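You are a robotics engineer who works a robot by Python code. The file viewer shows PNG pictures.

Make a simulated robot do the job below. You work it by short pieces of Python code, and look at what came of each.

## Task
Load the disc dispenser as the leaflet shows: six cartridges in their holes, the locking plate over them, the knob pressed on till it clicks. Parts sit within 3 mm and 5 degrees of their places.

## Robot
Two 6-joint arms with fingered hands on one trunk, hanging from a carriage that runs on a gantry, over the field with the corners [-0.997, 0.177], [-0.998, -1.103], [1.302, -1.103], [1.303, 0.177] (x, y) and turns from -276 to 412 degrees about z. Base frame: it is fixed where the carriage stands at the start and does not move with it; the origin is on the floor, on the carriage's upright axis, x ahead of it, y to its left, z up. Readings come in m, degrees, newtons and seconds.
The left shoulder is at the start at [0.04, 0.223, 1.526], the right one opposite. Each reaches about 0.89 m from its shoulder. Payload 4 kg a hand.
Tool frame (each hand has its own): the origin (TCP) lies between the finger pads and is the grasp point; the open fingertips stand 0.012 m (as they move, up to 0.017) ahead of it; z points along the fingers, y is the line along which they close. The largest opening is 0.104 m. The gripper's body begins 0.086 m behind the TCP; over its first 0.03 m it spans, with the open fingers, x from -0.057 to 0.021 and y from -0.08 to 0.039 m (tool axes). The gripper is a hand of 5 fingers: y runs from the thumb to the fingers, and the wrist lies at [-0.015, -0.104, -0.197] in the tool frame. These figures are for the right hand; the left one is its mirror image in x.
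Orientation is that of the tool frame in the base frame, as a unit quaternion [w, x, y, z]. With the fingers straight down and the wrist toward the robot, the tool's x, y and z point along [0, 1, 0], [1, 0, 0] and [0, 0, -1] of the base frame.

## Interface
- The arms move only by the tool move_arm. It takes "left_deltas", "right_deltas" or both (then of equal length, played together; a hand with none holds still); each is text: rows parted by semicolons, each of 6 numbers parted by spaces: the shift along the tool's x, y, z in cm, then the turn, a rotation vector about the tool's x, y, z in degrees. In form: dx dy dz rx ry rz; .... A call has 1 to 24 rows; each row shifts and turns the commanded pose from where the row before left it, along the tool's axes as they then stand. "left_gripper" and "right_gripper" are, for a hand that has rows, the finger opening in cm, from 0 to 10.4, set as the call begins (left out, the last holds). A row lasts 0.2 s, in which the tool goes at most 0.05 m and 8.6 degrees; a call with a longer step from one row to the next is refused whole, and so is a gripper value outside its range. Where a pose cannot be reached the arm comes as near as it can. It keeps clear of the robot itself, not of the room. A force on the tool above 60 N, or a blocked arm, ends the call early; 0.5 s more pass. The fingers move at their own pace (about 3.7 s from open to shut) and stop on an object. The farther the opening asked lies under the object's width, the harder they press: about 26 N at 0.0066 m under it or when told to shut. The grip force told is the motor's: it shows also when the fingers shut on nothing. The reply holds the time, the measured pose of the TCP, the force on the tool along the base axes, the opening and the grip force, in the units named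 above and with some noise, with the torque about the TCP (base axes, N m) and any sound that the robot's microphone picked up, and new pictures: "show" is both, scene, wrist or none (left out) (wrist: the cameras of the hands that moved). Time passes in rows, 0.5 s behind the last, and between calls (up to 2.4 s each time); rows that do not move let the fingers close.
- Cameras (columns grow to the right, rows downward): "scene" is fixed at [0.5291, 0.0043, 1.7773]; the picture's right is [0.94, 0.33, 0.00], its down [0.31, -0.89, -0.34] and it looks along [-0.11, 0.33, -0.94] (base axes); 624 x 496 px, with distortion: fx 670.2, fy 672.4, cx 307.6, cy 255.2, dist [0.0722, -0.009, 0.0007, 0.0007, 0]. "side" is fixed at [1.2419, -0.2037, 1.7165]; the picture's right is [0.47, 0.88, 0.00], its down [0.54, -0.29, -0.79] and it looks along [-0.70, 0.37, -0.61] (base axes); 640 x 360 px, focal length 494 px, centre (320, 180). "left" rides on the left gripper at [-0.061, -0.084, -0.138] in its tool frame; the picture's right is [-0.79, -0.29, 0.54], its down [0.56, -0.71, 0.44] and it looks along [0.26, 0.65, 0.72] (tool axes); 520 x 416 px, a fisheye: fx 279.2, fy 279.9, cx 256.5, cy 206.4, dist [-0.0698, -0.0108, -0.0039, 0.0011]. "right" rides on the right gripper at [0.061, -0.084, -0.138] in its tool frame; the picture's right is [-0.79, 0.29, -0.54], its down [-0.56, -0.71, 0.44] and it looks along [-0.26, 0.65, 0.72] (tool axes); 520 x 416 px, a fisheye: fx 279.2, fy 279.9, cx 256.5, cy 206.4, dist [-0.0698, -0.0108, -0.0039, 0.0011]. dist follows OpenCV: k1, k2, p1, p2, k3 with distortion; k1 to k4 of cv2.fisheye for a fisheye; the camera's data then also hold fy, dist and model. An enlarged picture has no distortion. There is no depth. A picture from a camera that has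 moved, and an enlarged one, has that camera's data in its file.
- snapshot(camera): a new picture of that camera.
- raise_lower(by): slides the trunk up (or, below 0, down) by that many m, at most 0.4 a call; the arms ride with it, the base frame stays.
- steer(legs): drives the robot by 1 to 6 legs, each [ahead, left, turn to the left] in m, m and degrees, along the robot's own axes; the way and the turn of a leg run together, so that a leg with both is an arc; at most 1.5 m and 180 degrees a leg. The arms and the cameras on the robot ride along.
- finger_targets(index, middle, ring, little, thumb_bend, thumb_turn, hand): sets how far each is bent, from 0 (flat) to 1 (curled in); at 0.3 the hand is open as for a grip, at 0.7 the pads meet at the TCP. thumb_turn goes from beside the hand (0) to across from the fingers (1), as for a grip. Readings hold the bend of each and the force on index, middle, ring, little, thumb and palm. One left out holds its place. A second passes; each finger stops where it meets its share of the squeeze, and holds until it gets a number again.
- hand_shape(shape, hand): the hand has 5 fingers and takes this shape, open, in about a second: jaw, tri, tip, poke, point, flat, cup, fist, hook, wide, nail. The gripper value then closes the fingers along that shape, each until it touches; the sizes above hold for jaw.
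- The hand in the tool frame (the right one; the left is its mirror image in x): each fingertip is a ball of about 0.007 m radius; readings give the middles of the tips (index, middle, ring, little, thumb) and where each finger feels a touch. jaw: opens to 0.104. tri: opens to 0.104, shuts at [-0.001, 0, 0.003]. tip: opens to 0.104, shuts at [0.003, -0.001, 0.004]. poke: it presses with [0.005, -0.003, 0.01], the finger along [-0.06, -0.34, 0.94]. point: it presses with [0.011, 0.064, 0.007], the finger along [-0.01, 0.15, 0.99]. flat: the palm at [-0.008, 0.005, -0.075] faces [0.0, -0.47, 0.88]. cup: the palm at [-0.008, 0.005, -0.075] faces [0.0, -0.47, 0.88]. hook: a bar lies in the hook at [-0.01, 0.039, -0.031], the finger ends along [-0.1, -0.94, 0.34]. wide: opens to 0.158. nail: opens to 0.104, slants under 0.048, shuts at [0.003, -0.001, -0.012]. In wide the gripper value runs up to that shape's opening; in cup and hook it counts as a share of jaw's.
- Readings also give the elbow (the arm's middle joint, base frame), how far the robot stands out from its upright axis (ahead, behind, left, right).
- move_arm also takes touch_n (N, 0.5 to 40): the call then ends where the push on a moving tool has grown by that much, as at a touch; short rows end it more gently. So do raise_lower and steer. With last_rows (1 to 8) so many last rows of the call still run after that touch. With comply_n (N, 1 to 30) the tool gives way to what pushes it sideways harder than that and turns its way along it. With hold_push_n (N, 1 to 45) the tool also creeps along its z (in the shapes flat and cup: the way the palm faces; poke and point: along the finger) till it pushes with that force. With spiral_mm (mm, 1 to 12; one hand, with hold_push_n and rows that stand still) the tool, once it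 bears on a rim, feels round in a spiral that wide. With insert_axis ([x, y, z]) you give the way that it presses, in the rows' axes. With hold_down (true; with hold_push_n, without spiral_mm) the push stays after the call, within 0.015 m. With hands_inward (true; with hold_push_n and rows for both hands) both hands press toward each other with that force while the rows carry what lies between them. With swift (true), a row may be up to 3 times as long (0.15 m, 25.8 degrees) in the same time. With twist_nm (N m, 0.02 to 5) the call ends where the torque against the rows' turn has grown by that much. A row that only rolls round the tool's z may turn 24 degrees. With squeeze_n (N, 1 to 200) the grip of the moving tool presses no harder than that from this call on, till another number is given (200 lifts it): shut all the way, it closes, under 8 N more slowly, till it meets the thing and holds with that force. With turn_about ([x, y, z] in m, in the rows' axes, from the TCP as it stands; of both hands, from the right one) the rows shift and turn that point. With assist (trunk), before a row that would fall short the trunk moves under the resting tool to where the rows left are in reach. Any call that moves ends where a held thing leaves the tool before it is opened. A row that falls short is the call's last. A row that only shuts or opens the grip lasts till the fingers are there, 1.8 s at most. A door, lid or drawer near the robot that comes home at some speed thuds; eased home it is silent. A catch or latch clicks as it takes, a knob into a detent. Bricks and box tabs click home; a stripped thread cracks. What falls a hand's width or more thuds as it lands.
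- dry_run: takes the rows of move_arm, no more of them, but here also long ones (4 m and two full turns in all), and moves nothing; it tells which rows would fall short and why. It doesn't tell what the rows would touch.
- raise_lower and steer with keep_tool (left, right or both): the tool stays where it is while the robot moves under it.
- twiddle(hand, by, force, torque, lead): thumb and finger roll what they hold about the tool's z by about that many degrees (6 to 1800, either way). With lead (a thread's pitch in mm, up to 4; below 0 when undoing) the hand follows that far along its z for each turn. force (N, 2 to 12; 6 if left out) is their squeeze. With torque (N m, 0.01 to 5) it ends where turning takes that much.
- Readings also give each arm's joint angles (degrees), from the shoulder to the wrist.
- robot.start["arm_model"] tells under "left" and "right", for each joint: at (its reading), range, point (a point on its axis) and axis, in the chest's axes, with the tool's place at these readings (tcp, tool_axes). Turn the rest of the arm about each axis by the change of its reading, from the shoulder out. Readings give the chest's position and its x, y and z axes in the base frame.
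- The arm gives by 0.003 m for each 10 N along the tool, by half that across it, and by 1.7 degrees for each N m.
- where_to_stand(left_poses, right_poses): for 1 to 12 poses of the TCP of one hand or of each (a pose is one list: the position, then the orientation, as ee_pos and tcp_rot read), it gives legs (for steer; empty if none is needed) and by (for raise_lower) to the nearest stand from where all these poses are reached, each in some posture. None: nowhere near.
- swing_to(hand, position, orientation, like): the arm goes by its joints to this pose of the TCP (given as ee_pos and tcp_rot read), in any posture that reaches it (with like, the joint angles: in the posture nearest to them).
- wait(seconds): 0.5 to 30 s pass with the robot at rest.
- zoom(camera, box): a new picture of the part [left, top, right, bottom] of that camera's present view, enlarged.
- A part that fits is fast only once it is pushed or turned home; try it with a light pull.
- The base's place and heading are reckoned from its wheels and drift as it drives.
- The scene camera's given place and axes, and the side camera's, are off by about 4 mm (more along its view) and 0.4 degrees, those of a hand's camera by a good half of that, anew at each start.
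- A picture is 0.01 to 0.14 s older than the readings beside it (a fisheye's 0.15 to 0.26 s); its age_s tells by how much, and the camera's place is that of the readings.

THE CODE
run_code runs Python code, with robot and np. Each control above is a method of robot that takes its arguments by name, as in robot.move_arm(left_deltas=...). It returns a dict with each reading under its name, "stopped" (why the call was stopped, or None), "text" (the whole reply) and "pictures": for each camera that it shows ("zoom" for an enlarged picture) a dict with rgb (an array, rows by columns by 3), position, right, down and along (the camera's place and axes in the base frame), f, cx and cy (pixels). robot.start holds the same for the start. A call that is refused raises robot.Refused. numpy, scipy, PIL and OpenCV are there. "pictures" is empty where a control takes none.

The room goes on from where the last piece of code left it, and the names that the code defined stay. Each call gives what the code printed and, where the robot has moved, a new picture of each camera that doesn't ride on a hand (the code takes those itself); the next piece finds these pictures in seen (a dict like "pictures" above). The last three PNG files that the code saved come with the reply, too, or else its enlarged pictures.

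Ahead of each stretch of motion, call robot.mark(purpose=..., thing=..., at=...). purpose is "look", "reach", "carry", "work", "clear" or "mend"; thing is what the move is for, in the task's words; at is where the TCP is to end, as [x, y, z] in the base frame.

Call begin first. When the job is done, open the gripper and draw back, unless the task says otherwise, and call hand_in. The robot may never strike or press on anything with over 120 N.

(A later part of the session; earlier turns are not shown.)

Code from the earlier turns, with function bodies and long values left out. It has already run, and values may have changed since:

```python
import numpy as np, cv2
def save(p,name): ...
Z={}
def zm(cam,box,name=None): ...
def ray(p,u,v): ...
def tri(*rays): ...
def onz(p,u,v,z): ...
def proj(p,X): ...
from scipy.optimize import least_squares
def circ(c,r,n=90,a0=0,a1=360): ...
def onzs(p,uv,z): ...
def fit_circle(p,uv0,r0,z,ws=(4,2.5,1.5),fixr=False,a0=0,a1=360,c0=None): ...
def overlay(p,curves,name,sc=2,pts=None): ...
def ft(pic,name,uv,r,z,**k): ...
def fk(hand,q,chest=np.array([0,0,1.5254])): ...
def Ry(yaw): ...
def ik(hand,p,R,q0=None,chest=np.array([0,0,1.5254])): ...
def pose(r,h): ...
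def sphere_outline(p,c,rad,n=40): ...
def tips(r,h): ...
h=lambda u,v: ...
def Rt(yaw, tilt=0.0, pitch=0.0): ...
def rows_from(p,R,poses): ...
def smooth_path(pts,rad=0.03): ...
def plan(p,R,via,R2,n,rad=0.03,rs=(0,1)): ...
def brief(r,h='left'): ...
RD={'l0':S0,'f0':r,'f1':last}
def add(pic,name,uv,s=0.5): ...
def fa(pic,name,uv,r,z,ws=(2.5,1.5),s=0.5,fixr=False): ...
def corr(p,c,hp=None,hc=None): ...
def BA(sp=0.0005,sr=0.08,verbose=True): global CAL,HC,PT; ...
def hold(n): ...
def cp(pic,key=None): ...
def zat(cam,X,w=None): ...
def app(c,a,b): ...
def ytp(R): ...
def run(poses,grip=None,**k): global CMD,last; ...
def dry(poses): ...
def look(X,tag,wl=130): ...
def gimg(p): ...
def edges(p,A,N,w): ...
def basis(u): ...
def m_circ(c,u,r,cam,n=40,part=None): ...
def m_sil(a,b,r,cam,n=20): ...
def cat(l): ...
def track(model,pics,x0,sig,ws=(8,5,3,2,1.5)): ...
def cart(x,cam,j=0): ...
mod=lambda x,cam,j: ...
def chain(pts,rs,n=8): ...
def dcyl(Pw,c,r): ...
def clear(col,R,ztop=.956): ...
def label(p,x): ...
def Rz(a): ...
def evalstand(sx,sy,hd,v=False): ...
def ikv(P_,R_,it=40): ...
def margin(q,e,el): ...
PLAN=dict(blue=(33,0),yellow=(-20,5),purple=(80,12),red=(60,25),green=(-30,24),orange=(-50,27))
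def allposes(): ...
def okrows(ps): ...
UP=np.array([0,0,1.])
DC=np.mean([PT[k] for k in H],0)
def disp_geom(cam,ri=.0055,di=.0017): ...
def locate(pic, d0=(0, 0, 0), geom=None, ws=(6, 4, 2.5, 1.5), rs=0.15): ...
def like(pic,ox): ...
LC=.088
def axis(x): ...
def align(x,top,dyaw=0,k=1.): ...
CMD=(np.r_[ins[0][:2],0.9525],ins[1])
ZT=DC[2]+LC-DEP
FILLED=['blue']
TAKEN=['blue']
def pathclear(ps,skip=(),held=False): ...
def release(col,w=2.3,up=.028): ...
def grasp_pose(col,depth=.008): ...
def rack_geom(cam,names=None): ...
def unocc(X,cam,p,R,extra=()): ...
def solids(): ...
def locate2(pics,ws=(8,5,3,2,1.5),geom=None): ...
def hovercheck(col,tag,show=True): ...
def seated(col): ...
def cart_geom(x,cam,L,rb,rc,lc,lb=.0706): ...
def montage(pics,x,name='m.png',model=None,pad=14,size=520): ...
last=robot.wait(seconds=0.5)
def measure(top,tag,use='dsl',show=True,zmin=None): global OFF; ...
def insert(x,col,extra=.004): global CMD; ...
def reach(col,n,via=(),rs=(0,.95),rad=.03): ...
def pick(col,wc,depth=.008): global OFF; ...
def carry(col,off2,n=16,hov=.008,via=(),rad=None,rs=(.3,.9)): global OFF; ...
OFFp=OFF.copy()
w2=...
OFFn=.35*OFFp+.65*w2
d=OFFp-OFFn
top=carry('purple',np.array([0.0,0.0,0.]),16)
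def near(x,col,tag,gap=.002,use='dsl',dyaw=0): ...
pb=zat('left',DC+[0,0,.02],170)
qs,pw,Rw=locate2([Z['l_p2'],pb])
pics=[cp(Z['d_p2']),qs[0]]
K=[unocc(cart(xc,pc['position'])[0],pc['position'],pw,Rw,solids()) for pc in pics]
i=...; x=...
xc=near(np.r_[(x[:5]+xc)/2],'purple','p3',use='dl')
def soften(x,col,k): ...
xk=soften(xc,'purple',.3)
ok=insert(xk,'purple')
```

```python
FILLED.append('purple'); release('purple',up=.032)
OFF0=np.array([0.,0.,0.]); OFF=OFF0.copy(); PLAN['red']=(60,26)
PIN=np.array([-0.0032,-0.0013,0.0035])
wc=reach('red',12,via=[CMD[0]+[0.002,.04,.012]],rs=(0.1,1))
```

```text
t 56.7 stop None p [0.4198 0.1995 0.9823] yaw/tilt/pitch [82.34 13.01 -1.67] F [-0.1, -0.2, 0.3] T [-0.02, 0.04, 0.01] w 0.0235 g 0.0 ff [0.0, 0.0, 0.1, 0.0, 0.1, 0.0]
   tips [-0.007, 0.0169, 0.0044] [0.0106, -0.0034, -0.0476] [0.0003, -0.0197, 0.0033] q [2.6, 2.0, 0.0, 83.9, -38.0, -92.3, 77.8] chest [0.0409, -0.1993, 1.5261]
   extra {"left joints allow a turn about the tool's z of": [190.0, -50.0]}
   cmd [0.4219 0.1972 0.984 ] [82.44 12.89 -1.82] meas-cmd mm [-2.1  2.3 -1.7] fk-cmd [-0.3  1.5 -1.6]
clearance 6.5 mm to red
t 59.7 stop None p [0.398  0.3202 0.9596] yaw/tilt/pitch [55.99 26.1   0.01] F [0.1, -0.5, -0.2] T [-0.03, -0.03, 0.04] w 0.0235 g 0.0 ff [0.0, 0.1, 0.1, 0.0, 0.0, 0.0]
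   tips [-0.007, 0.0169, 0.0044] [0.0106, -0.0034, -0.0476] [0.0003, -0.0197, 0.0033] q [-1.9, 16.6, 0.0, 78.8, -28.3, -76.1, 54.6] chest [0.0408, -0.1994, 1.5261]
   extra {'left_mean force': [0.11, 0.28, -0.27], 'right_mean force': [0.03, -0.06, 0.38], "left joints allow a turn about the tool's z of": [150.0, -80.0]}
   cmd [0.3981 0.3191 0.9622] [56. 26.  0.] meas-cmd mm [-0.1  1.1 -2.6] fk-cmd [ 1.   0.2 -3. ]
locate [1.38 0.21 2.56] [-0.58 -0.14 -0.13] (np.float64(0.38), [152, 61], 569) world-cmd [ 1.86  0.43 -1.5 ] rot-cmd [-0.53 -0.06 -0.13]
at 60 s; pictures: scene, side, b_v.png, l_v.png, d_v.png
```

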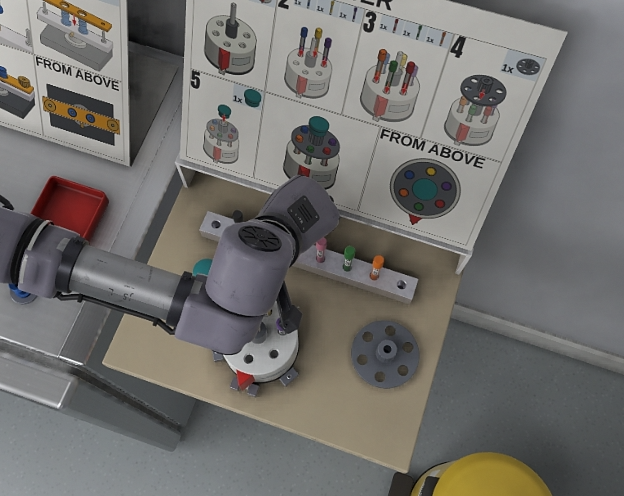

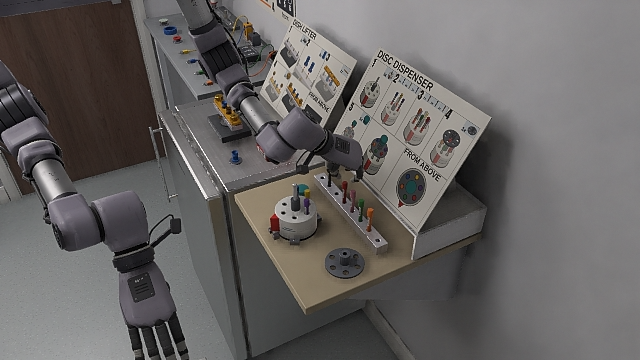

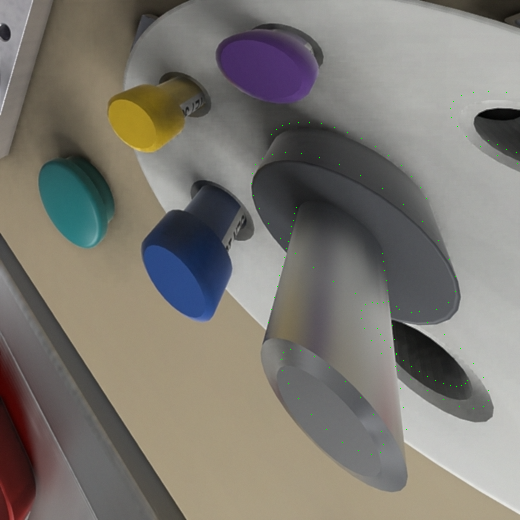

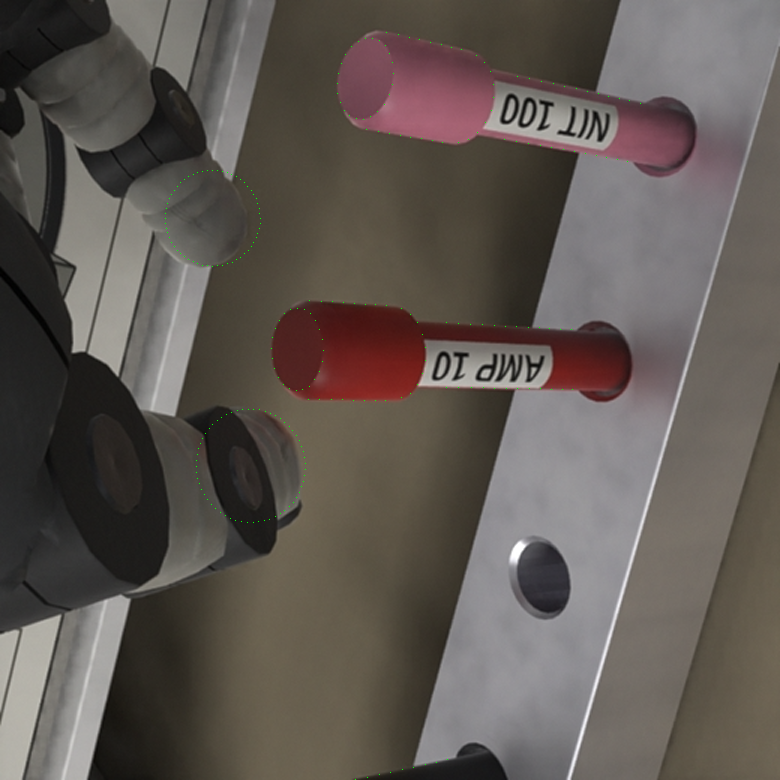

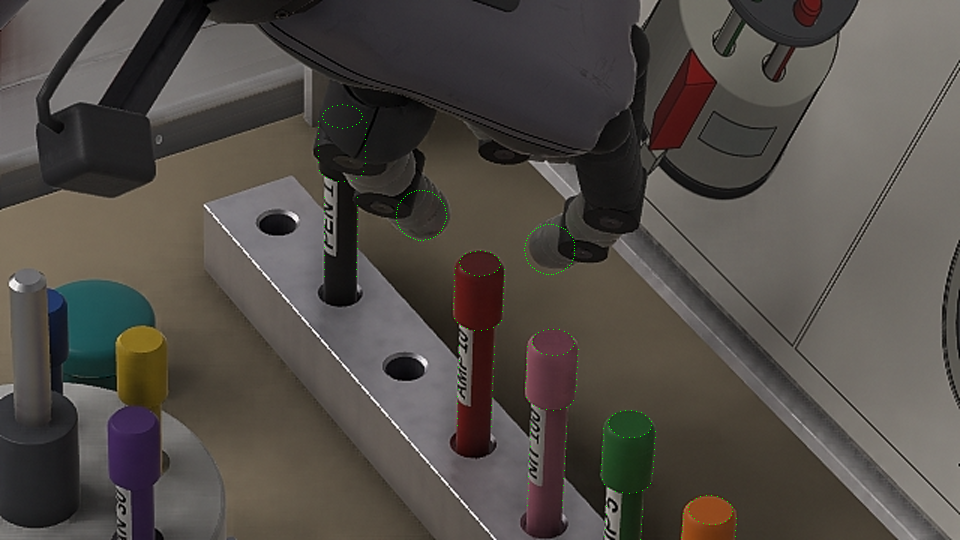

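```python
def hovercheck(col,tag,show=True):
    p,R=pose(last,'left'); pl=zat('left',PT[col]-[0,0,.01],150); Z['l_'+tag]=pl; RD[tag]=last
    pb=zat('left',PT[col]-[0,0,.03],260)
    qs,pw,Rw=locate2([pl,pb],ws=(12,8,5,3,2,1.5),geom=lambda cam:cat([rack_geom(cam)]+[m_circ(np.r_[PT[k][:2],ZR],UP,RR,cam,24) for k in TAKEN])); T=np.array(last['left_fingertips'])@Rw.T+pw
    if show:
        pd=cp(zat('side',PT[col]))
        for q,n in ((qs[0],'l'),(pd,'d')): overlay(q,[rack_geom(q['position'])[0]]+[sphere_outline(q,t,.007,60) for t in T[[0,4]]],n+'_v.png',1.5)
    return pw-CMD[0]
x,i=track(lambda x,cam,j:cat([m_circ(np.r_[PT[k][:2],x[0]],UP,x[1],cam,40) for k in ('blue','yellow')]),[cp(Z['d_y3']),cp(zat('side',PT['yellow']-[0,0,.06]))],[.8776,.0068],[.002,.001],ws=(3,2,1.5)); print(x,i); ZR,RR=x
wc=hovercheck('red','red0',show=False)
print('cam',robot.snapshot(camera='left')['pictures']['left']['position'])
def pick(col,wc,depth=.008):
    global OFF
    OFF=.5*wc+.5*OFF0; g,Rg=grasp_pose(col,depth)
    ps=plan(*CMD,[g+[0,0,.012],g],Rg,4,rad=.008); ps+=[ps[-1]]*2; assert pathclear(ps,skip=(col,))>.001; okrows(ps)
    robot.mark(purpose='reach',thing=col+' cartridge',at=g.tolist())
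    run(ps); w2=hovercheck(col,col+'1',show=False); d=OFF-w2; d[2]=0; print('fine corr',d*1e3)
    assert np.linalg.norm(d)<.004
    d*=0 if np.linalg.norm(d)<.0012 else .5
    OFF=w2+d*.7
    run([(CMD[0]+d,CMD[1])]*5,grip=0,squeeze_n=10)
    assert .006<last['left_width']<.015 and last['left_finger forces'][0]>3, 'grip?'
    TAKEN.append(col)
pick('red',wc)
top=carry('red',np.array([0.001,0.0,0.]),18,via=[(.462,.215),(.458,.17)],rad=[.048,.03,.02,.015])
xc=measure(top,'r2','dl'); print('bottom - hole mm',((xc[:3]+axis(xc)*LC-PT['h_red'])*1e3).round(2))
```

```text
[0.8774 0.0067] (np.float64(0.09), [79, 80], 80)
locate [2.42 0.15 0.96] [-0.16 -0.01  0.27] (np.float64(0.3), [176, 334], 442) world-cmd [ 1.76  0.74 -2.02] rot-cmd [-0.11  0.07  0.26]
cam [0.4449 0.1867 1.056 ]
clearance 7.2 mm to pink
t 60.9 stop None p [0.3965 0.32   0.9379] yaw/tilt/pitch [55.96 26.06  0.12] F [-0.3, 0.4, -0.6] T [0.01, 0.0, 0.01] w 0.0235 g 0.1 ff [0.0, 0.1, 0.0, 0.0, 0.1, 0.0]
   tips [-0.007, 0.0169, 0.0044] [0.0106, -0.0034, -0.0476] [0.0003, -0.0197, 0.0033] q [-1.1, 15.6, 0.0, 74.1, -29.9, -72.6, 56.7] chest [0.0409, -0.1994, 1.5261]
   extra {'left_mean force': [-0.65, -0.12, -0.35], 'right_mean force': [0.24, 0.06, 0.04], "left joints allow a turn about the tool's z of": [140.0, -70.0]}
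   cmd [0.3972 0.3187 0.9412] [56. 26. -0.] meas-cmd mm [-0.7  1.3 -3.3] fk-cmd [ 1.6 -0.5 -2.7]
locate [-0.11  0.14  2.34] [-0.07  0.    0.05] (np.float64(0.29), [151, 323], 428) world-cmd [-0.9   1.25 -1.12] rot-cmd [-0.13  0.12  0.07]
fine corr [ 1.7773 -0.8788  0.    ]
t 63.0 stop None p [0.3977 0.3195 0.9386] yaw/tilt/pitch [56.   25.99 -0.03] F [0.9, -0.3, 0.3] T [0.05, -0.04, -0.01] w 0.0111 g 9.7 ff [9.1, 0.0, 0.0, 0.0, 8.6, 0.1]
   tips [-0.0059, 0.0112, 0.0038] [0.0094, -0.0028, -0.0588] [0.0003, -0.0112, 0.0037] q [-1.0, 15.6, 0.0, 74.1, -29.9, -72.7, 56.6] chest [0.0409, -0.1993, 1.5261]
   extra {'left_mean force': [0.25, 0.1, -0.04], 'left_touch': [[-0.0056, 0.0073, 0.0041], None, None, None, [-0.0006, -0.0059, 0.002]], 'right_mean force': [0.06, 0.29, -0.22], "left joints allow a turn about the tool's z of": [140.0, -70.0]}
   cmd [0.3981 0.3183 0.9412] [56. 26. -0.] meas-cmd mm [-0.4  1.2 -2.6] fk-cmd [ 1.3  0.1 -2.1]
clearance 6.8 mm to body
t 67.1 stop None p [0.4239 0.1647 1.0034] yaw/tilt/pitch [59.93 26.23 -0.13] F [-0.8, -0.2, -0.9] T [-0.02, -0.01, 0.03] w 0.0095 g 10.0 ff [9.0, 0.1, 0.0, 0.0, 9.1, 0.1]
   tips [-0.0059, 0.0112, 0.0038] [0.0099, -0.0023, -0.0577] [-0.0003, -0.0108, 0.0036] q [2.6, -4.6, 0.0, 85.3, -48.8, -88.7, 52.5] chest [0.0409, -0.1994, 1.5261]
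   extra {'left_mean force': [0.09, 0.18, -0.46], 'left_touch': [[-0.0044, 0.0073, 0.0042], None, None, None, [-0.001, -0.0065, 0.002]], 'right_mean force': [-0.1, 0.14, 0.23], "left joints allow a turn about the tool's z of": [140.0, -60.0]}
   cmd [0.4254 0.1629 1.0056] [60. 26.  0.] meas-cmd mm [-1.5  1.8 -2.2] fk-cmd [ 0.3  0.8 -2.3]
locate [ 1.93 -0.13  0.6 ] [-0.02  0.    0.08] (np.float64(0.17), [184], 354) world-cmd [ 0.27  1.57 -1.69] rot-cmd [ 0.2   0.14 -0.05]
top [0.4266 0.1656 1.0075] bottom [0.4255 0.1629 0.9195] tilt deg [-0.69 -1.75] ['d', 'l'] (np.float64(0.53), [85, 76], 152) [152, 141] in tool [ 1.3  1.5 -3.2]
bottom - hole mm [-1.66  1.95  6.29]
at 67 s; pictures: scene, side, m.png
```

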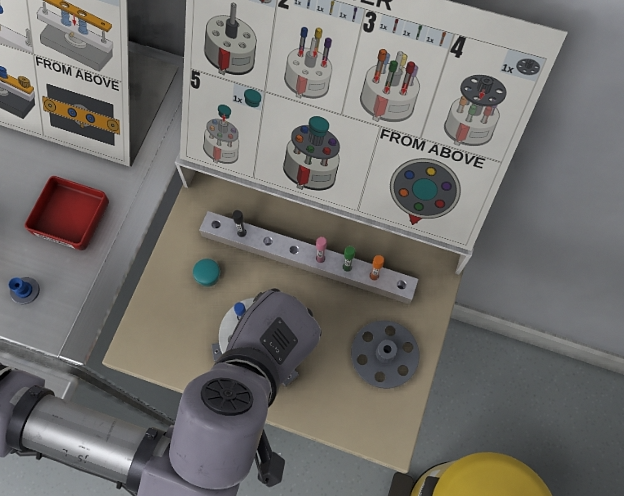

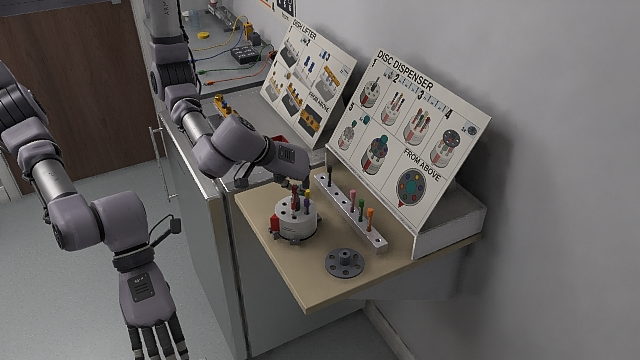

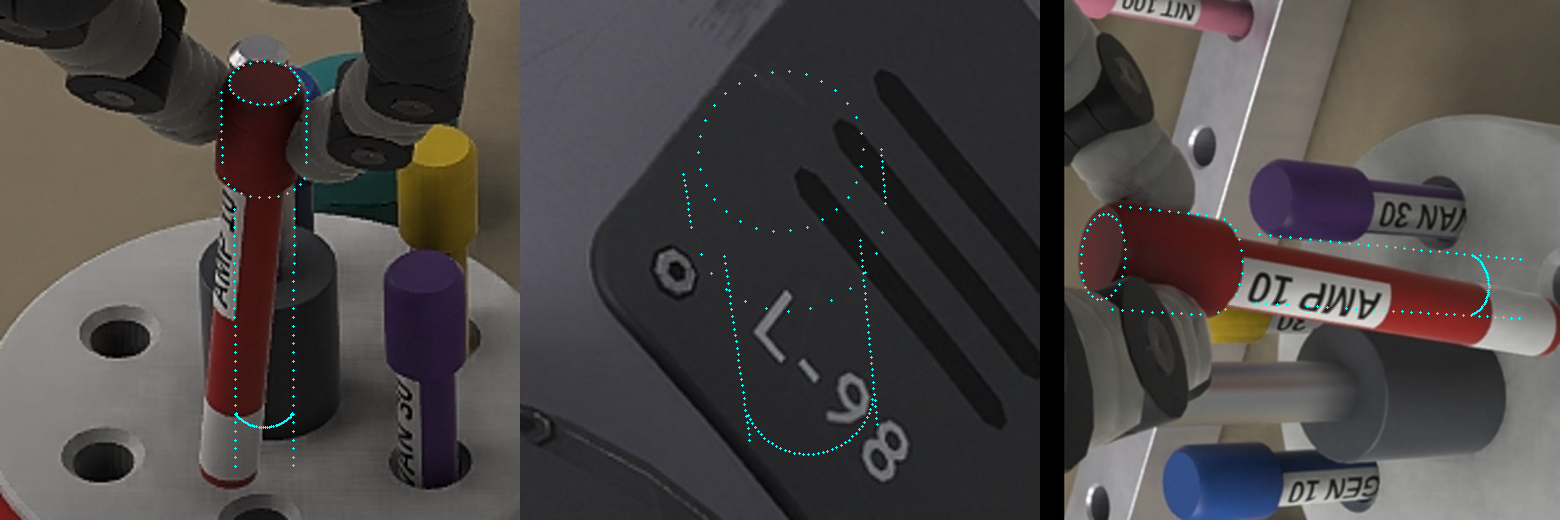

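```python
def score(model,pics,x,K):
    s=0
    for j,p in enumerate(pics):
        X,T=model(x,p['position']); X,T=X[K[j]],T[K[j]]; A=proj(p,X); t=proj(p,X+T*1e-4)-A; t/=np.linalg.norm(t,axis=1)[:,None]
        s+=edges(p,A,np.c_[t[:,1],-t[:,0]],1.2)[1].sum()
    return s
def measure(top,tag,use='dsl',multi=True):
    global OFF,MP
    top=np.array(top,float)
    pl=zat('left',(top-[0,0,.045])*.85+DC*.15,165); pd=zat('side',top-[0,0,.055]); ps=zat('scene',top-[0,0,.06])
    Z['l_'+tag],Z['d_'+tag],Z['s_'+tag]=pl,pd,ps; RD[tag]=last
    (q,_),pw,Rw=locate2([pl,zat('left',DC+[0,0,.02],150)],ws=(12,8,5,3,2,1.5)); top0=top+pw-CMD[0]-OFF; OFF=pw-CMD[0]
    allp=dict(d=cp(pd),s=cp(ps),l=q); pics=[allp[c] for c in use]; x0=np.r_[top0,0,0]
    def vis(x): return [unocc(cart(x,pc['position'])[0],pc['position'],pw,Rw,solids())&(cart(x,pc['position'])[0][:,2]>DC[2]+.001) for pc in pics]
    K=vis(x0); mod=lambda x,cam,j:tuple(a[K[j]] for a in cart(x,cam))
    js=[j for j in range(len(pics)) if K[j].sum()>10]; pics=[pics[j] for j in js]; K=vis(x0); tot=sum(k.sum() for k in K); best=(-1,None,None)
    for a,b in [(0,0)]+([(.07*np.cos(t),.07*np.sin(t)) for t in np.arange(8)*np.pi/4] if multi else []):
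        x,i=track(mod,pics,np.r_[top0,a,b],[.003]*3+[.1]*2,ws=(12,10,8,5,3,2,1.5)); s=score(cart,pics,x,K)
        if s>best[0]: best=(s,x,i)
        if s>.88*tot: break
    s,x,i=best; b=x[:3]+axis(x)*LC
    print('top',x[:3],'bottom',b,'tilt deg',np.degrees(x[3:5]).round(2),[use[j] for j in js],i,s,'/',tot,'in tool',(Rw.T@(x[:3]-pw)*1e3).round(1),np.degrees(Rw.T@axis(x)).round(1))
    montage(pics,x,pad=25); MP=(pics,s/tot)
    return x
xc=measure(xc[:3],'r2','dl'); print('bottom - hole mm',((xc[:3]+axis(xc)*LC-PT['h_red'])*1e3).round(2)); print(label(MP[0][1],xc),label(MP[0][0],xc))
```

```text
locate [1.98 0.07 0.74] [-0.07 -0.    0.1 ] (np.float64(0.19), [191, 156], 354) world-cmd [ 0.27  1.67 -1.68] rot-cmd [ 0.15  0.14 -0.03]
top [0.4278 0.1652 1.0085] bottom [0.4208 0.1586 0.921 ] tilt deg [-4.61 -4.29] ['d', 'l'] (np.float64(0.28), [146, 146], 148) 284 / 296 in tool [ 0.6  1.7 -4.8] [-23.5  -6.   51.9]
bottom - hole mm [-6.35 -2.34  7.82]
(np.float64(-131.3), np.float64(-42.3), np.float64(-1.9), np.float64(4.3)) (np.float64(33.7), np.float64(-46.3), np.float64(-1.2), np.float64(3.2))
at 67 s; pictures: m.png
```

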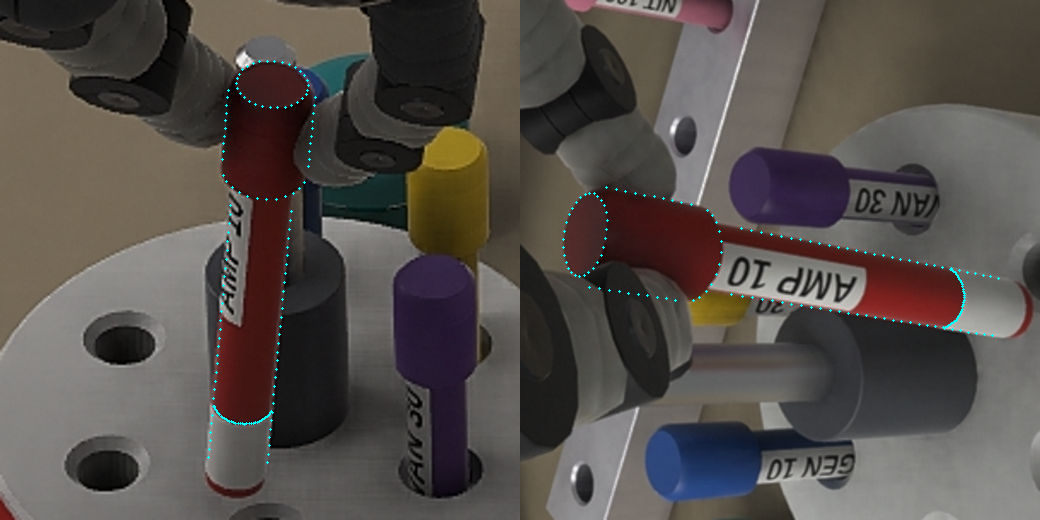

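```python
t,Rn=align(xc,PT['h_red']+[0,0,LC+.003]); print(ytp(Rn))
okrows([(t,Rn),(t-[0,0,.05],Rn)]); pathclear([(t,Rn),(t-[0,0,.02],Rn),(t-[0,0,.0475],Rn)])
xc=near(xc,'red','r3',gap=.003,use='dl')
```

```text
[62.77 24.02 -6.55]
clearance 8.9 mm to in purple
clearance 19.6 mm to post
t 68.2 stop None p [0.4232 0.1594 0.9988] yaw/tilt/pitch [62.81 24.05 -6.53] F [0.1, 0.5, -0.9] T [0.0, 0.01, 0.01] w 0.0095 g 10.0 ff [9.1, 0.0, 0.0, 0.0, 9.0, 0.0]
   tips [-0.0059, 0.0112, 0.0038] [0.0099, -0.0023, -0.0577] [-0.0003, -0.0108, 0.0036] q [0.1, -6.5, 0.0, 84.8, -55.3, -83.8, 58.7] chest [0.0408, -0.1993, 1.5261]
   extra {'left_mean force': [0.3, 0.28, 0.13], 'left_touch': [[-0.0049, 0.0066, 0.0035], None, None, None, [-0.0011, -0.0061, 0.0022]], 'right_mean force': [-0.35, 0.24, 0.31], "left joints allow a turn about the tool's z of": [150.0, -60.0]}
   cmd [0.4251 0.159  1.0012] [62.77 24.02 -6.55] meas-cmd mm [-1.9  0.4 -2.4] fk-cmd [ 0.5  0.6 -1.5]
locate [1.78 0.19 0.28] [-0.02  0.15  0.09] (np.float64(0.19), [188, 148], 351) world-cmd [-0.55  0.46 -1.98] rot-cmd [-0.02  0.19  0.14]
top [0.4274 0.1599 1.0048] bottom [0.4276 0.1596 0.9168] tilt deg [ 0.13 -0.21] ['d', 'l'] (np.float64(0.41), [146, 146], 148) 285 / 296 in tool [ 0.2  2.4 -5.9] [-23.7  -6.   51.8]
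bottom - hole mm [ 0.44 -1.37  3.61]
at 68 s; pictures: scene, side, m.png
```

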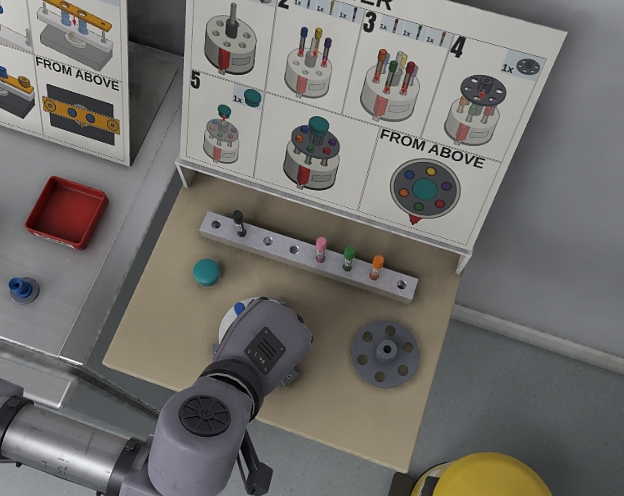

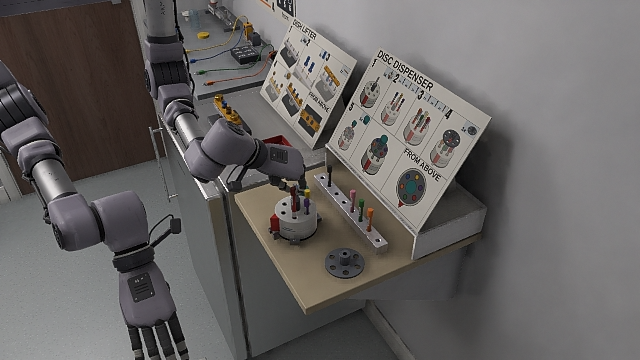

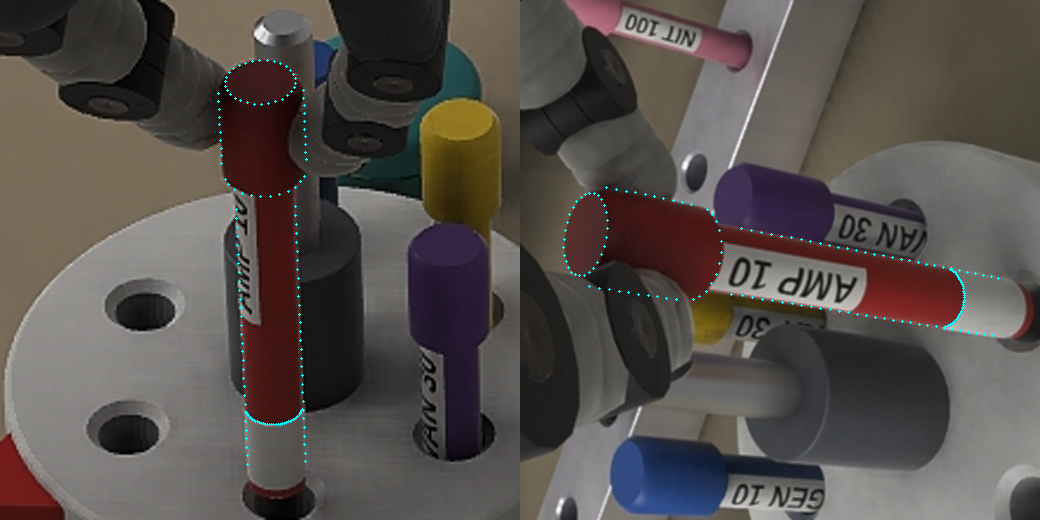

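```python
ok=insert(soften(xc,'red',.5),'red'); print(ok)
xs=measure(np.r_[PT['h_red'][:2],ZT],'r4','dl',multi=False)
```

```text
clearance 9.0 mm to in purple
t 72.3 stop stopped in row 18 (left hand): the force on the tool changed by as much as was asked; the commanded pose now lies on the row's line, as far along as the tool got p [0.4232 0.1618 0.952 ] yaw/tilt/pitch [62.83 23.81 -6.58] F [-0.7, -0.1, 1.2] T [-0.01, -0.01, -0.03] w 0.0094 g 10.1 ff [9.5, 0.1, 0.1, 0.0, 9.5, 0.0]
   tips [-0.0059, 0.0112, 0.0038] [0.0099, -0.0023, -0.0577] [0.0006, -0.0116, 0.0027] q [0.9, -5.5, 0.0, 75.0, -55.4, -78.6, 66.1] chest [0.0409, -0.1993, 1.5261]
   extra {'left_touch': [[-0.0043, 0.0059, 0.0038], None, None, None, [-0.0016, -0.0061, 0.0035]], "left joints allow a turn about the tool's z of": [210.0, -90.0], 'stopped in row 18 (left hand)': "the force on the tool changed by as much as was asked; the commanded pose now lies on the row's line, as far along as the tool got"}
   cmd [0.4249 0.1595 0.949 ] [62.8  24.13 -6.62] meas-cmd mm [-1.7  2.3  3. ] fk-cmd [0.7 1.  2.9]
   CMD reset to measured
expected z 0.953042015538777
True
locate [  4.27 -17.18 -26.  ] [8.67 1.74 0.  ] (np.float64(0.43), [73, 70], 285) world-cmd [ 0.13 -3.01 -2.61] rot-cmd [8.49 1.47 0.03]
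top [0.4243 0.1629 0.9524] bottom [0.4296 0.1583 0.8647] tilt deg [ 3.45 -3.01] ['d', 'l'] (np.float64(0.44), [37, 42], 54) 76 / 123 in tool [4.2 5.6 0.7] [-31.6 -13.3  45.9]
at 72 s; pictures: scene, side, m.png
```

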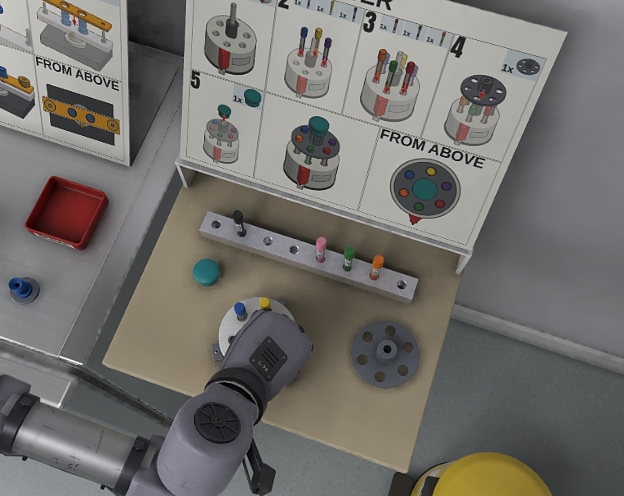

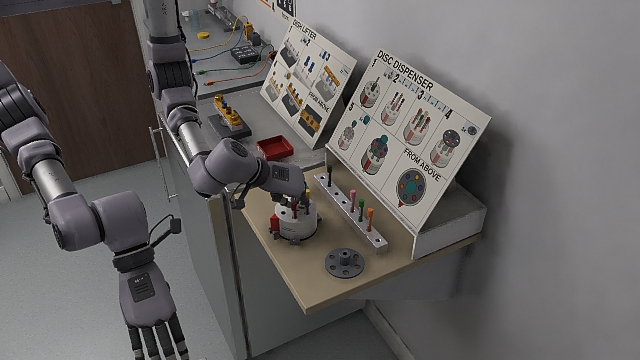

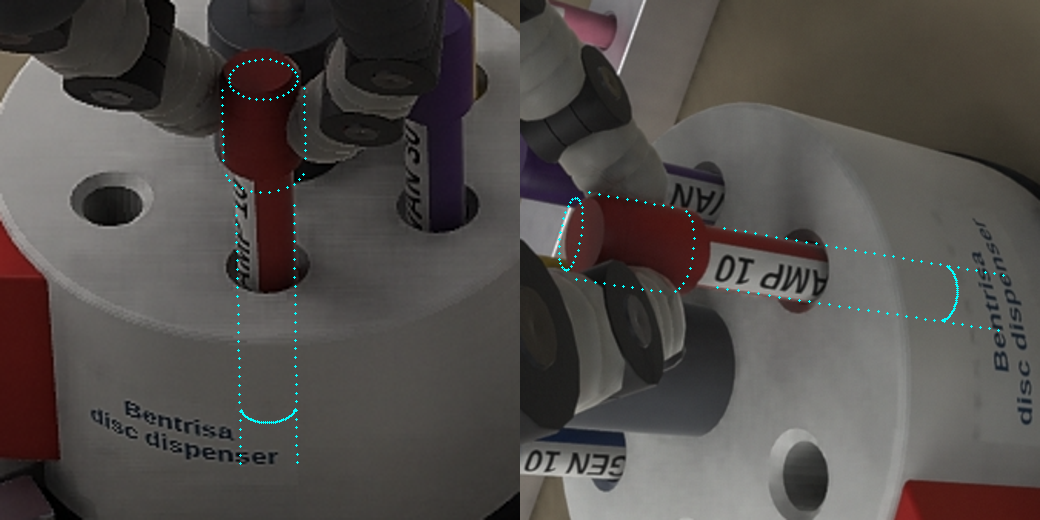

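```python
def track(model,pics,x0,sig,ws=(8,5,3,2,1.5),bd=None):
    x0=np.array(x0,float); x=x0.copy(); sig=np.array(sig,float)
    for w in ws:
        D=[]
        for j,p in enumerate(pics):
            X,T=model(x,p['position'],j); A=proj(p,X); t=proj(p,X+T*1e-4)-A; t/=np.linalg.norm(t,axis=1)[:,None]; N=np.c_[t[:,1],-t[:,0]]
            E,ok=edges(p,A,N,w); D.append((E,N,ok))
        fs=max(.4,w/5)
        def raw(y): return np.concatenate([((proj(p,model(y,p['position'],j)[0])-E)*N).sum(1)[ok] for j,(p,(E,N,ok)) in enumerate(zip(pics,D))])
        def res(y):
            r_=raw(y); return np.r_[np.sign(r_)*fs*np.sqrt(np.log1p((r_/fs)**2)),(y-x0)/sig*0.5]
        o=least_squares(res,x,x_scale=np.minimum(sig,1e-2)); x=o.x
    return x,(float(np.median(abs(raw(x))).round(2)),[int(d[2].sum()) for d in D],len(D[0][2]))
_dg=disp_geom
def disp_geom(cam,ri=.0055,di=.0017):
    l=[_dg(cam,ri,di)]
    for k in FILLED:
        A=np.r_[PT['h_'+k][:2],ZT]; l+=[m_circ(PT['h_'+k],UP,.00725,cam,14,'near'),m_circ(A,UP,.00578,cam,14),m_sil(A-UP*.002,A-UP*.017,.007,cam,4)]
    return cat(l)
OFF=np.array([-.0005,.001,-.001]); xs=measure(np.r_[PT['h_red'][:2],ZT],'r4','dl',multi=False)
FILLED.append('red'); release('red',up=.030)
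OFF=OFF0.copy(); PLAN['green']=(-28,22,-4); PLAN['orange']=(-47,26,-5)
def grasp_pose(col,depth=.008):
    R=Rz(-4)@Rt(*PLAN[col]); return PT[col]-[0,0,depth]-R@PIN-OFF,R
for c in ('green','orange'): print(c,clear(c,Rt(*PLAN[c]))[:2],clear(c,grasp_pose(c)[1])[2:])
wc=reach('green',19,via=[CMD[0]+[0.025,.03,.02]],rs=(0.05,1))
```

```text
locate [1.07 0.84 0.6 ] [-0.01 -0.07  0.03] (0.2, [154, 157], 324) world-cmd [-0.64  3.05  0.21] rot-cmd [-0.19 -0.34  0.08]
top [0.4264 0.1613 0.9567] bottom [0.4281 0.1605 0.8687] tilt deg [ 1.12 -0.51] ['d', 'l'] (0.31, [68, 67], 69) 122 / 140 in tool [-0.6  0.3 -4.8] [-24.2  -5.9  51.6]
t 74.9 stop None p [0.426  0.1606 0.9814] yaw/tilt/pitch [62.83 23.81 -6.58] F [0.1, 0.5, -0.2] T [0.02, 0.0, -0.01] w 0.0231 g 0.1 ff [0.1, 0.1, 0.1, 0.0, 0.1, 0.0]
   tips [-0.0066, 0.0179, 0.004] [0.0104, -0.0043, -0.0476] [-0.0003, -0.0186, 0.0037] q [0.4, -6.2, 0.0, 81.2, -55.2, -82.0, 61.3] chest [0.0409, -0.1994, 1.5261]
   extra {"left joints allow a turn about the tool's z of": [160.0, -70.0]}
   cmd [0.4249 0.1595 0.9823] [62.8  24.13 -6.62] meas-cmd mm [ 1.1  1.1 -0.9] fk-cmd [ 1.2 -0.6 -0.6]
green [10.5506 17.1136] [ 5.0149 27.5095]
orange [12.1511  4.5072] [39.3168 24.1241]
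clearance 7.4 mm to green
t 79.3 stop None p [0.4777 0.3197 0.9596] yaw/tilt/pitch [-31.97  22.24  -3.94] F [0.7, 0.8, 0.1] T [-0.03, -0.03, -0.02] w 0.0231 g 0.0 ff [0.1, 0.0, 0.1, 0.0, 0.0, 0.0]
   tips [-0.0066, 0.0179, 0.004] [0.0104, -0.0043, -0.0476] [-0.0003, -0.0186, 0.0037] q [-9.7, 38.2, 0.0, 84.7, 54.9, -32.2, -54.0] chest [0.0409, -0.1993, 1.5261]
   extra {'left_mean force': [0.04, -0.39, 0.19], 'right_mean force': [0.04, -0.06, -0.37], "left joints allow a turn about the tool's z of": [130.0, -20.0]}
   cmd [0.48   0.3182 0.9622] [-32.  22.  -4.] meas-cmd mm [-2.3  1.5 -2.6] fk-cmd [ 0.5  0.9 -2.5]
locate [ 0.27  0.87 -0.7 ] [-0.01  0.04  0.16] (0.27, [186, 223], 347) world-cmd [-2.24  2.7  -3.38] rot-cmd [ 0.23 -0.04  0.21]
at 79 s; pictures: scene, side, m.png, l_v.png, d_v.png
```

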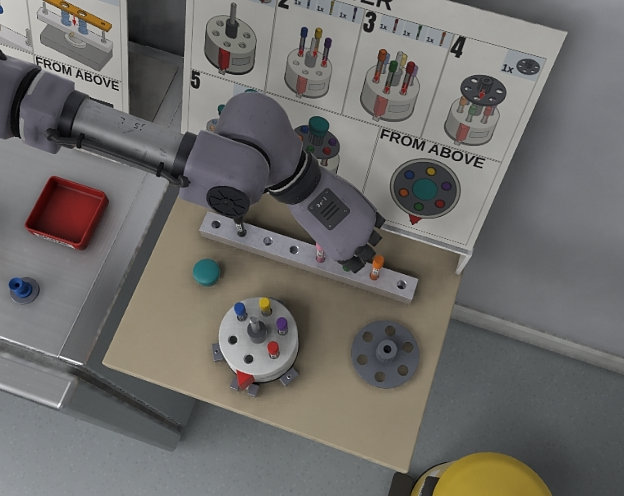

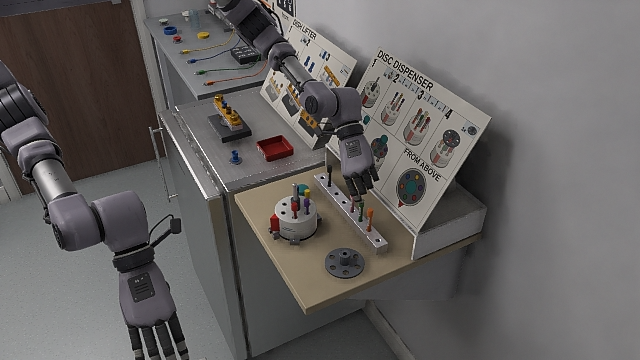

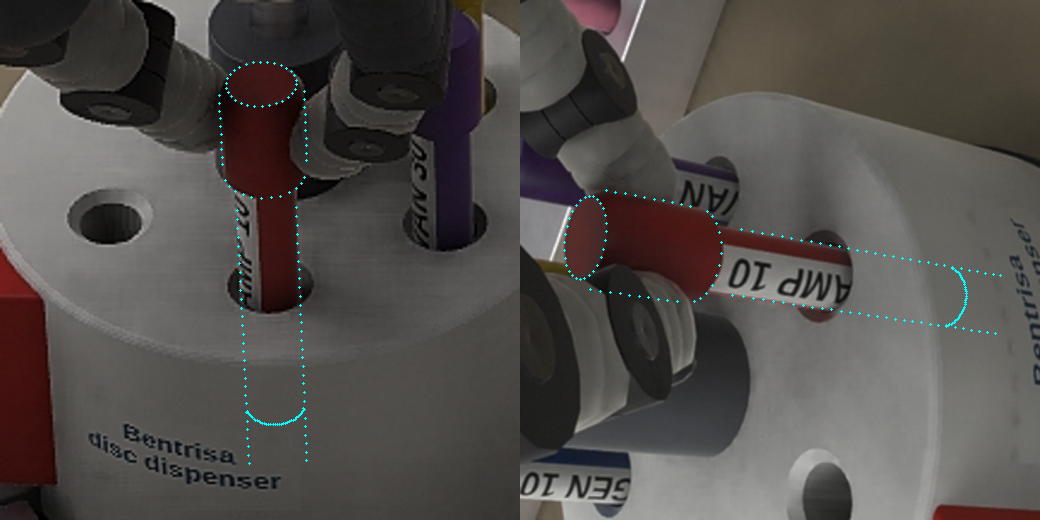

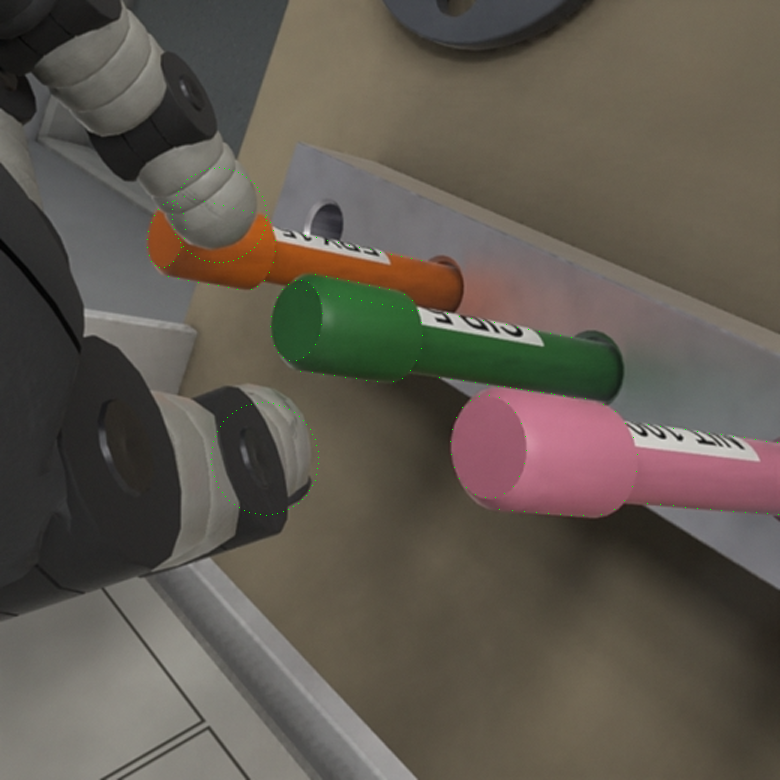

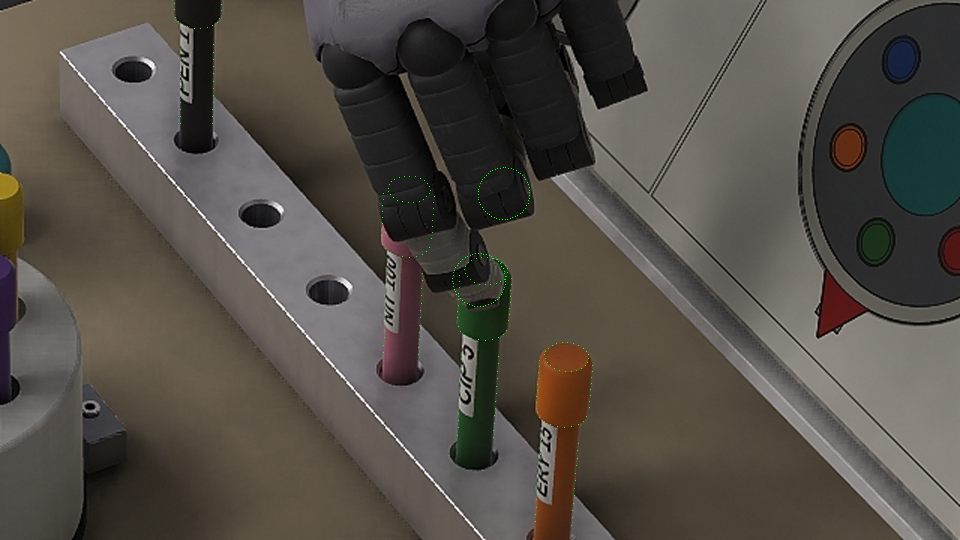

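```python
for c in FILLED: q=seated(c)
save(q,'a.png')
OFF0=np.array([-.0015,.0005,-.0025])
pick('green',wc)
top=carry('green',np.array([-0.001,0.0,-.002]),18,via=[(.468,.165),(.435,.125)],rad=[.048,.035,.02,.015])
xc=measure(top,'g2','dsl'); print('bottom - hole mm',((xc[:3]+axis(xc)*LC-PT['h_green'])*1e3).round(2))
```

```text
blue cap offset mm [0.16 0.27] 0.021793144603503636
yellow cap offset mm [-0.46  0.29] 0.016130139454251582
purple cap offset mm [0.22 0.33] 0.09768569257638353
red cap offset mm [0.33 0.05] 0.01567527322333343
clearance 5.0 mm to pink
t 80.6 stop None p [0.4816 0.3179 0.9411] yaw/tilt/pitch [-31.8   22.25  -3.98] F [0.2, -0.4, 0.8] T [-0.05, 0.02, -0.03] w 0.0231 g 0.1 ff [0.1, 0.0, 0.0, 0.1, 0.0, 0.0]
   tips [-0.0066, 0.0179, 0.004] [0.0104, -0.0043, -0.0476] [-0.0003, -0.0186, 0.0037] q [-7.3, 35.9, 0.0, 80.5, 56.6, -31.8, -58.8] chest [0.0409, -0.1993, 1.5261]
   extra {'left_mean force': [-0.21, 0.0, -0.23], 'right_mean force': [0.07, 0.19, 0.03], "left joints allow a turn about the tool's z of": [130.0, -20.0]}
   cmd [0.4819 0.3166 0.9431] [-32.  22.  -4.] meas-cmd mm [-0.3  1.3 -2. ] fk-cmd [ 1.8  0.7 -1.6]
locate [1.2  1.48 0.41] [0.02 0.03 0.1 ] (0.3, [163, 197], 311) world-cmd [ 0.79  3.03 -1.64] rot-cmd [ 0.24 -0.08  0.31]
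fine corr [-2.6575 -1.4327  0.    ]
t 82.1 stop None p [0.4786 0.3184 0.9403] yaw/tilt/pitch [-31.8   22.25  -3.98] F [0.7, -0.3, -0.1] T [0.0, 0.0, -0.03] w 0.0102 g 10.1 ff [9.5, 0.1, 0.1, 0.1, 9.3, 0.1]
   tips [-0.0058, 0.0092, 0.0046] [0.0098, -0.0038, -0.0523] [0.0007, -0.0119, 0.0016] q [-7.8, 36.0, 0.0, 80.9, 56.5, -31.6, -58.5] chest [0.0409, -0.1994, 1.5261]
   extra {'left_mean force': [-0.03, 0.04, 0.24], 'left_touch': [[-0.0044, 0.006, 0.0043], None, None, None, [-0.0009, -0.0076, 0.0019]], 'right_mean force': [-0.17, 0.0, -0.01], "left joints allow a turn about the tool's z of": [130.0, -20.0]}
   cmd [0.4806 0.3159 0.9431] [-32.  22.  -4.] meas-cmd mm [-2.   2.5 -2.8] fk-cmd [ 0.7  0.8 -1.9]
clearance 7.4 mm to pink
t 86.2 stop None p [0.3989 0.1473 1.0072] yaw/tilt/pitch [-27.7   21.79  -3.92] F [0.2, -0.1, -0.3] T [0.01, 0.03, 0.0] w 0.0082 g 9.9 ff [9.9, 0.0, 0.0, 0.1, 9.9, 0.1]
   tips [-0.0058, 0.0092, 0.0046] [0.0098, -0.0022, -0.0583] [-0.0009, -0.0116, 0.0028] q [-27.7, 17.0, 0.0, 117.6, 11.8, -43.4, -27.1] chest [0.0409, -0.1993, 1.5261]
   extra {'left_mean force': [-0.08, 0.21, 0.1], 'left_touch': [[-0.0044, 0.0064, 0.004], None, None, None, [-0.0022, -0.0068, 0.0034]], 'right_mean force': [-0.4, -0.08, 0.02], "left joints allow a turn about the tool's z of": [100.0, -190.0]}
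   cmd [0.4018 0.1456 1.009 ] [-28.  22.  -4.] meas-cmd mm [-2.9  1.7 -1.8] fk-cmd [-1.2  1.5 -1.5]
locate [-0.5   0.75  0.17] [-0.04  0.03  0.15] (0.21, [220, 258], 474) world-cmd [-3.53  2.7  -1.77] rot-cmd [-0.18  0.19  0.48]
top [0.3992 0.1468 1.0096] bottom [0.3952 0.149  0.9217] tilt deg [-2.61  1.38] ['d', 'l'] (0.39, [119, 137], 121) 249 / 263 in tool [ 0.1  1.7 -2.4] [-21.2  -6.6  52.8]
bottom - hole mm [-3.46  4.51  8.49]
at 86 s; pictures: scene, side, a.png, m.png
```

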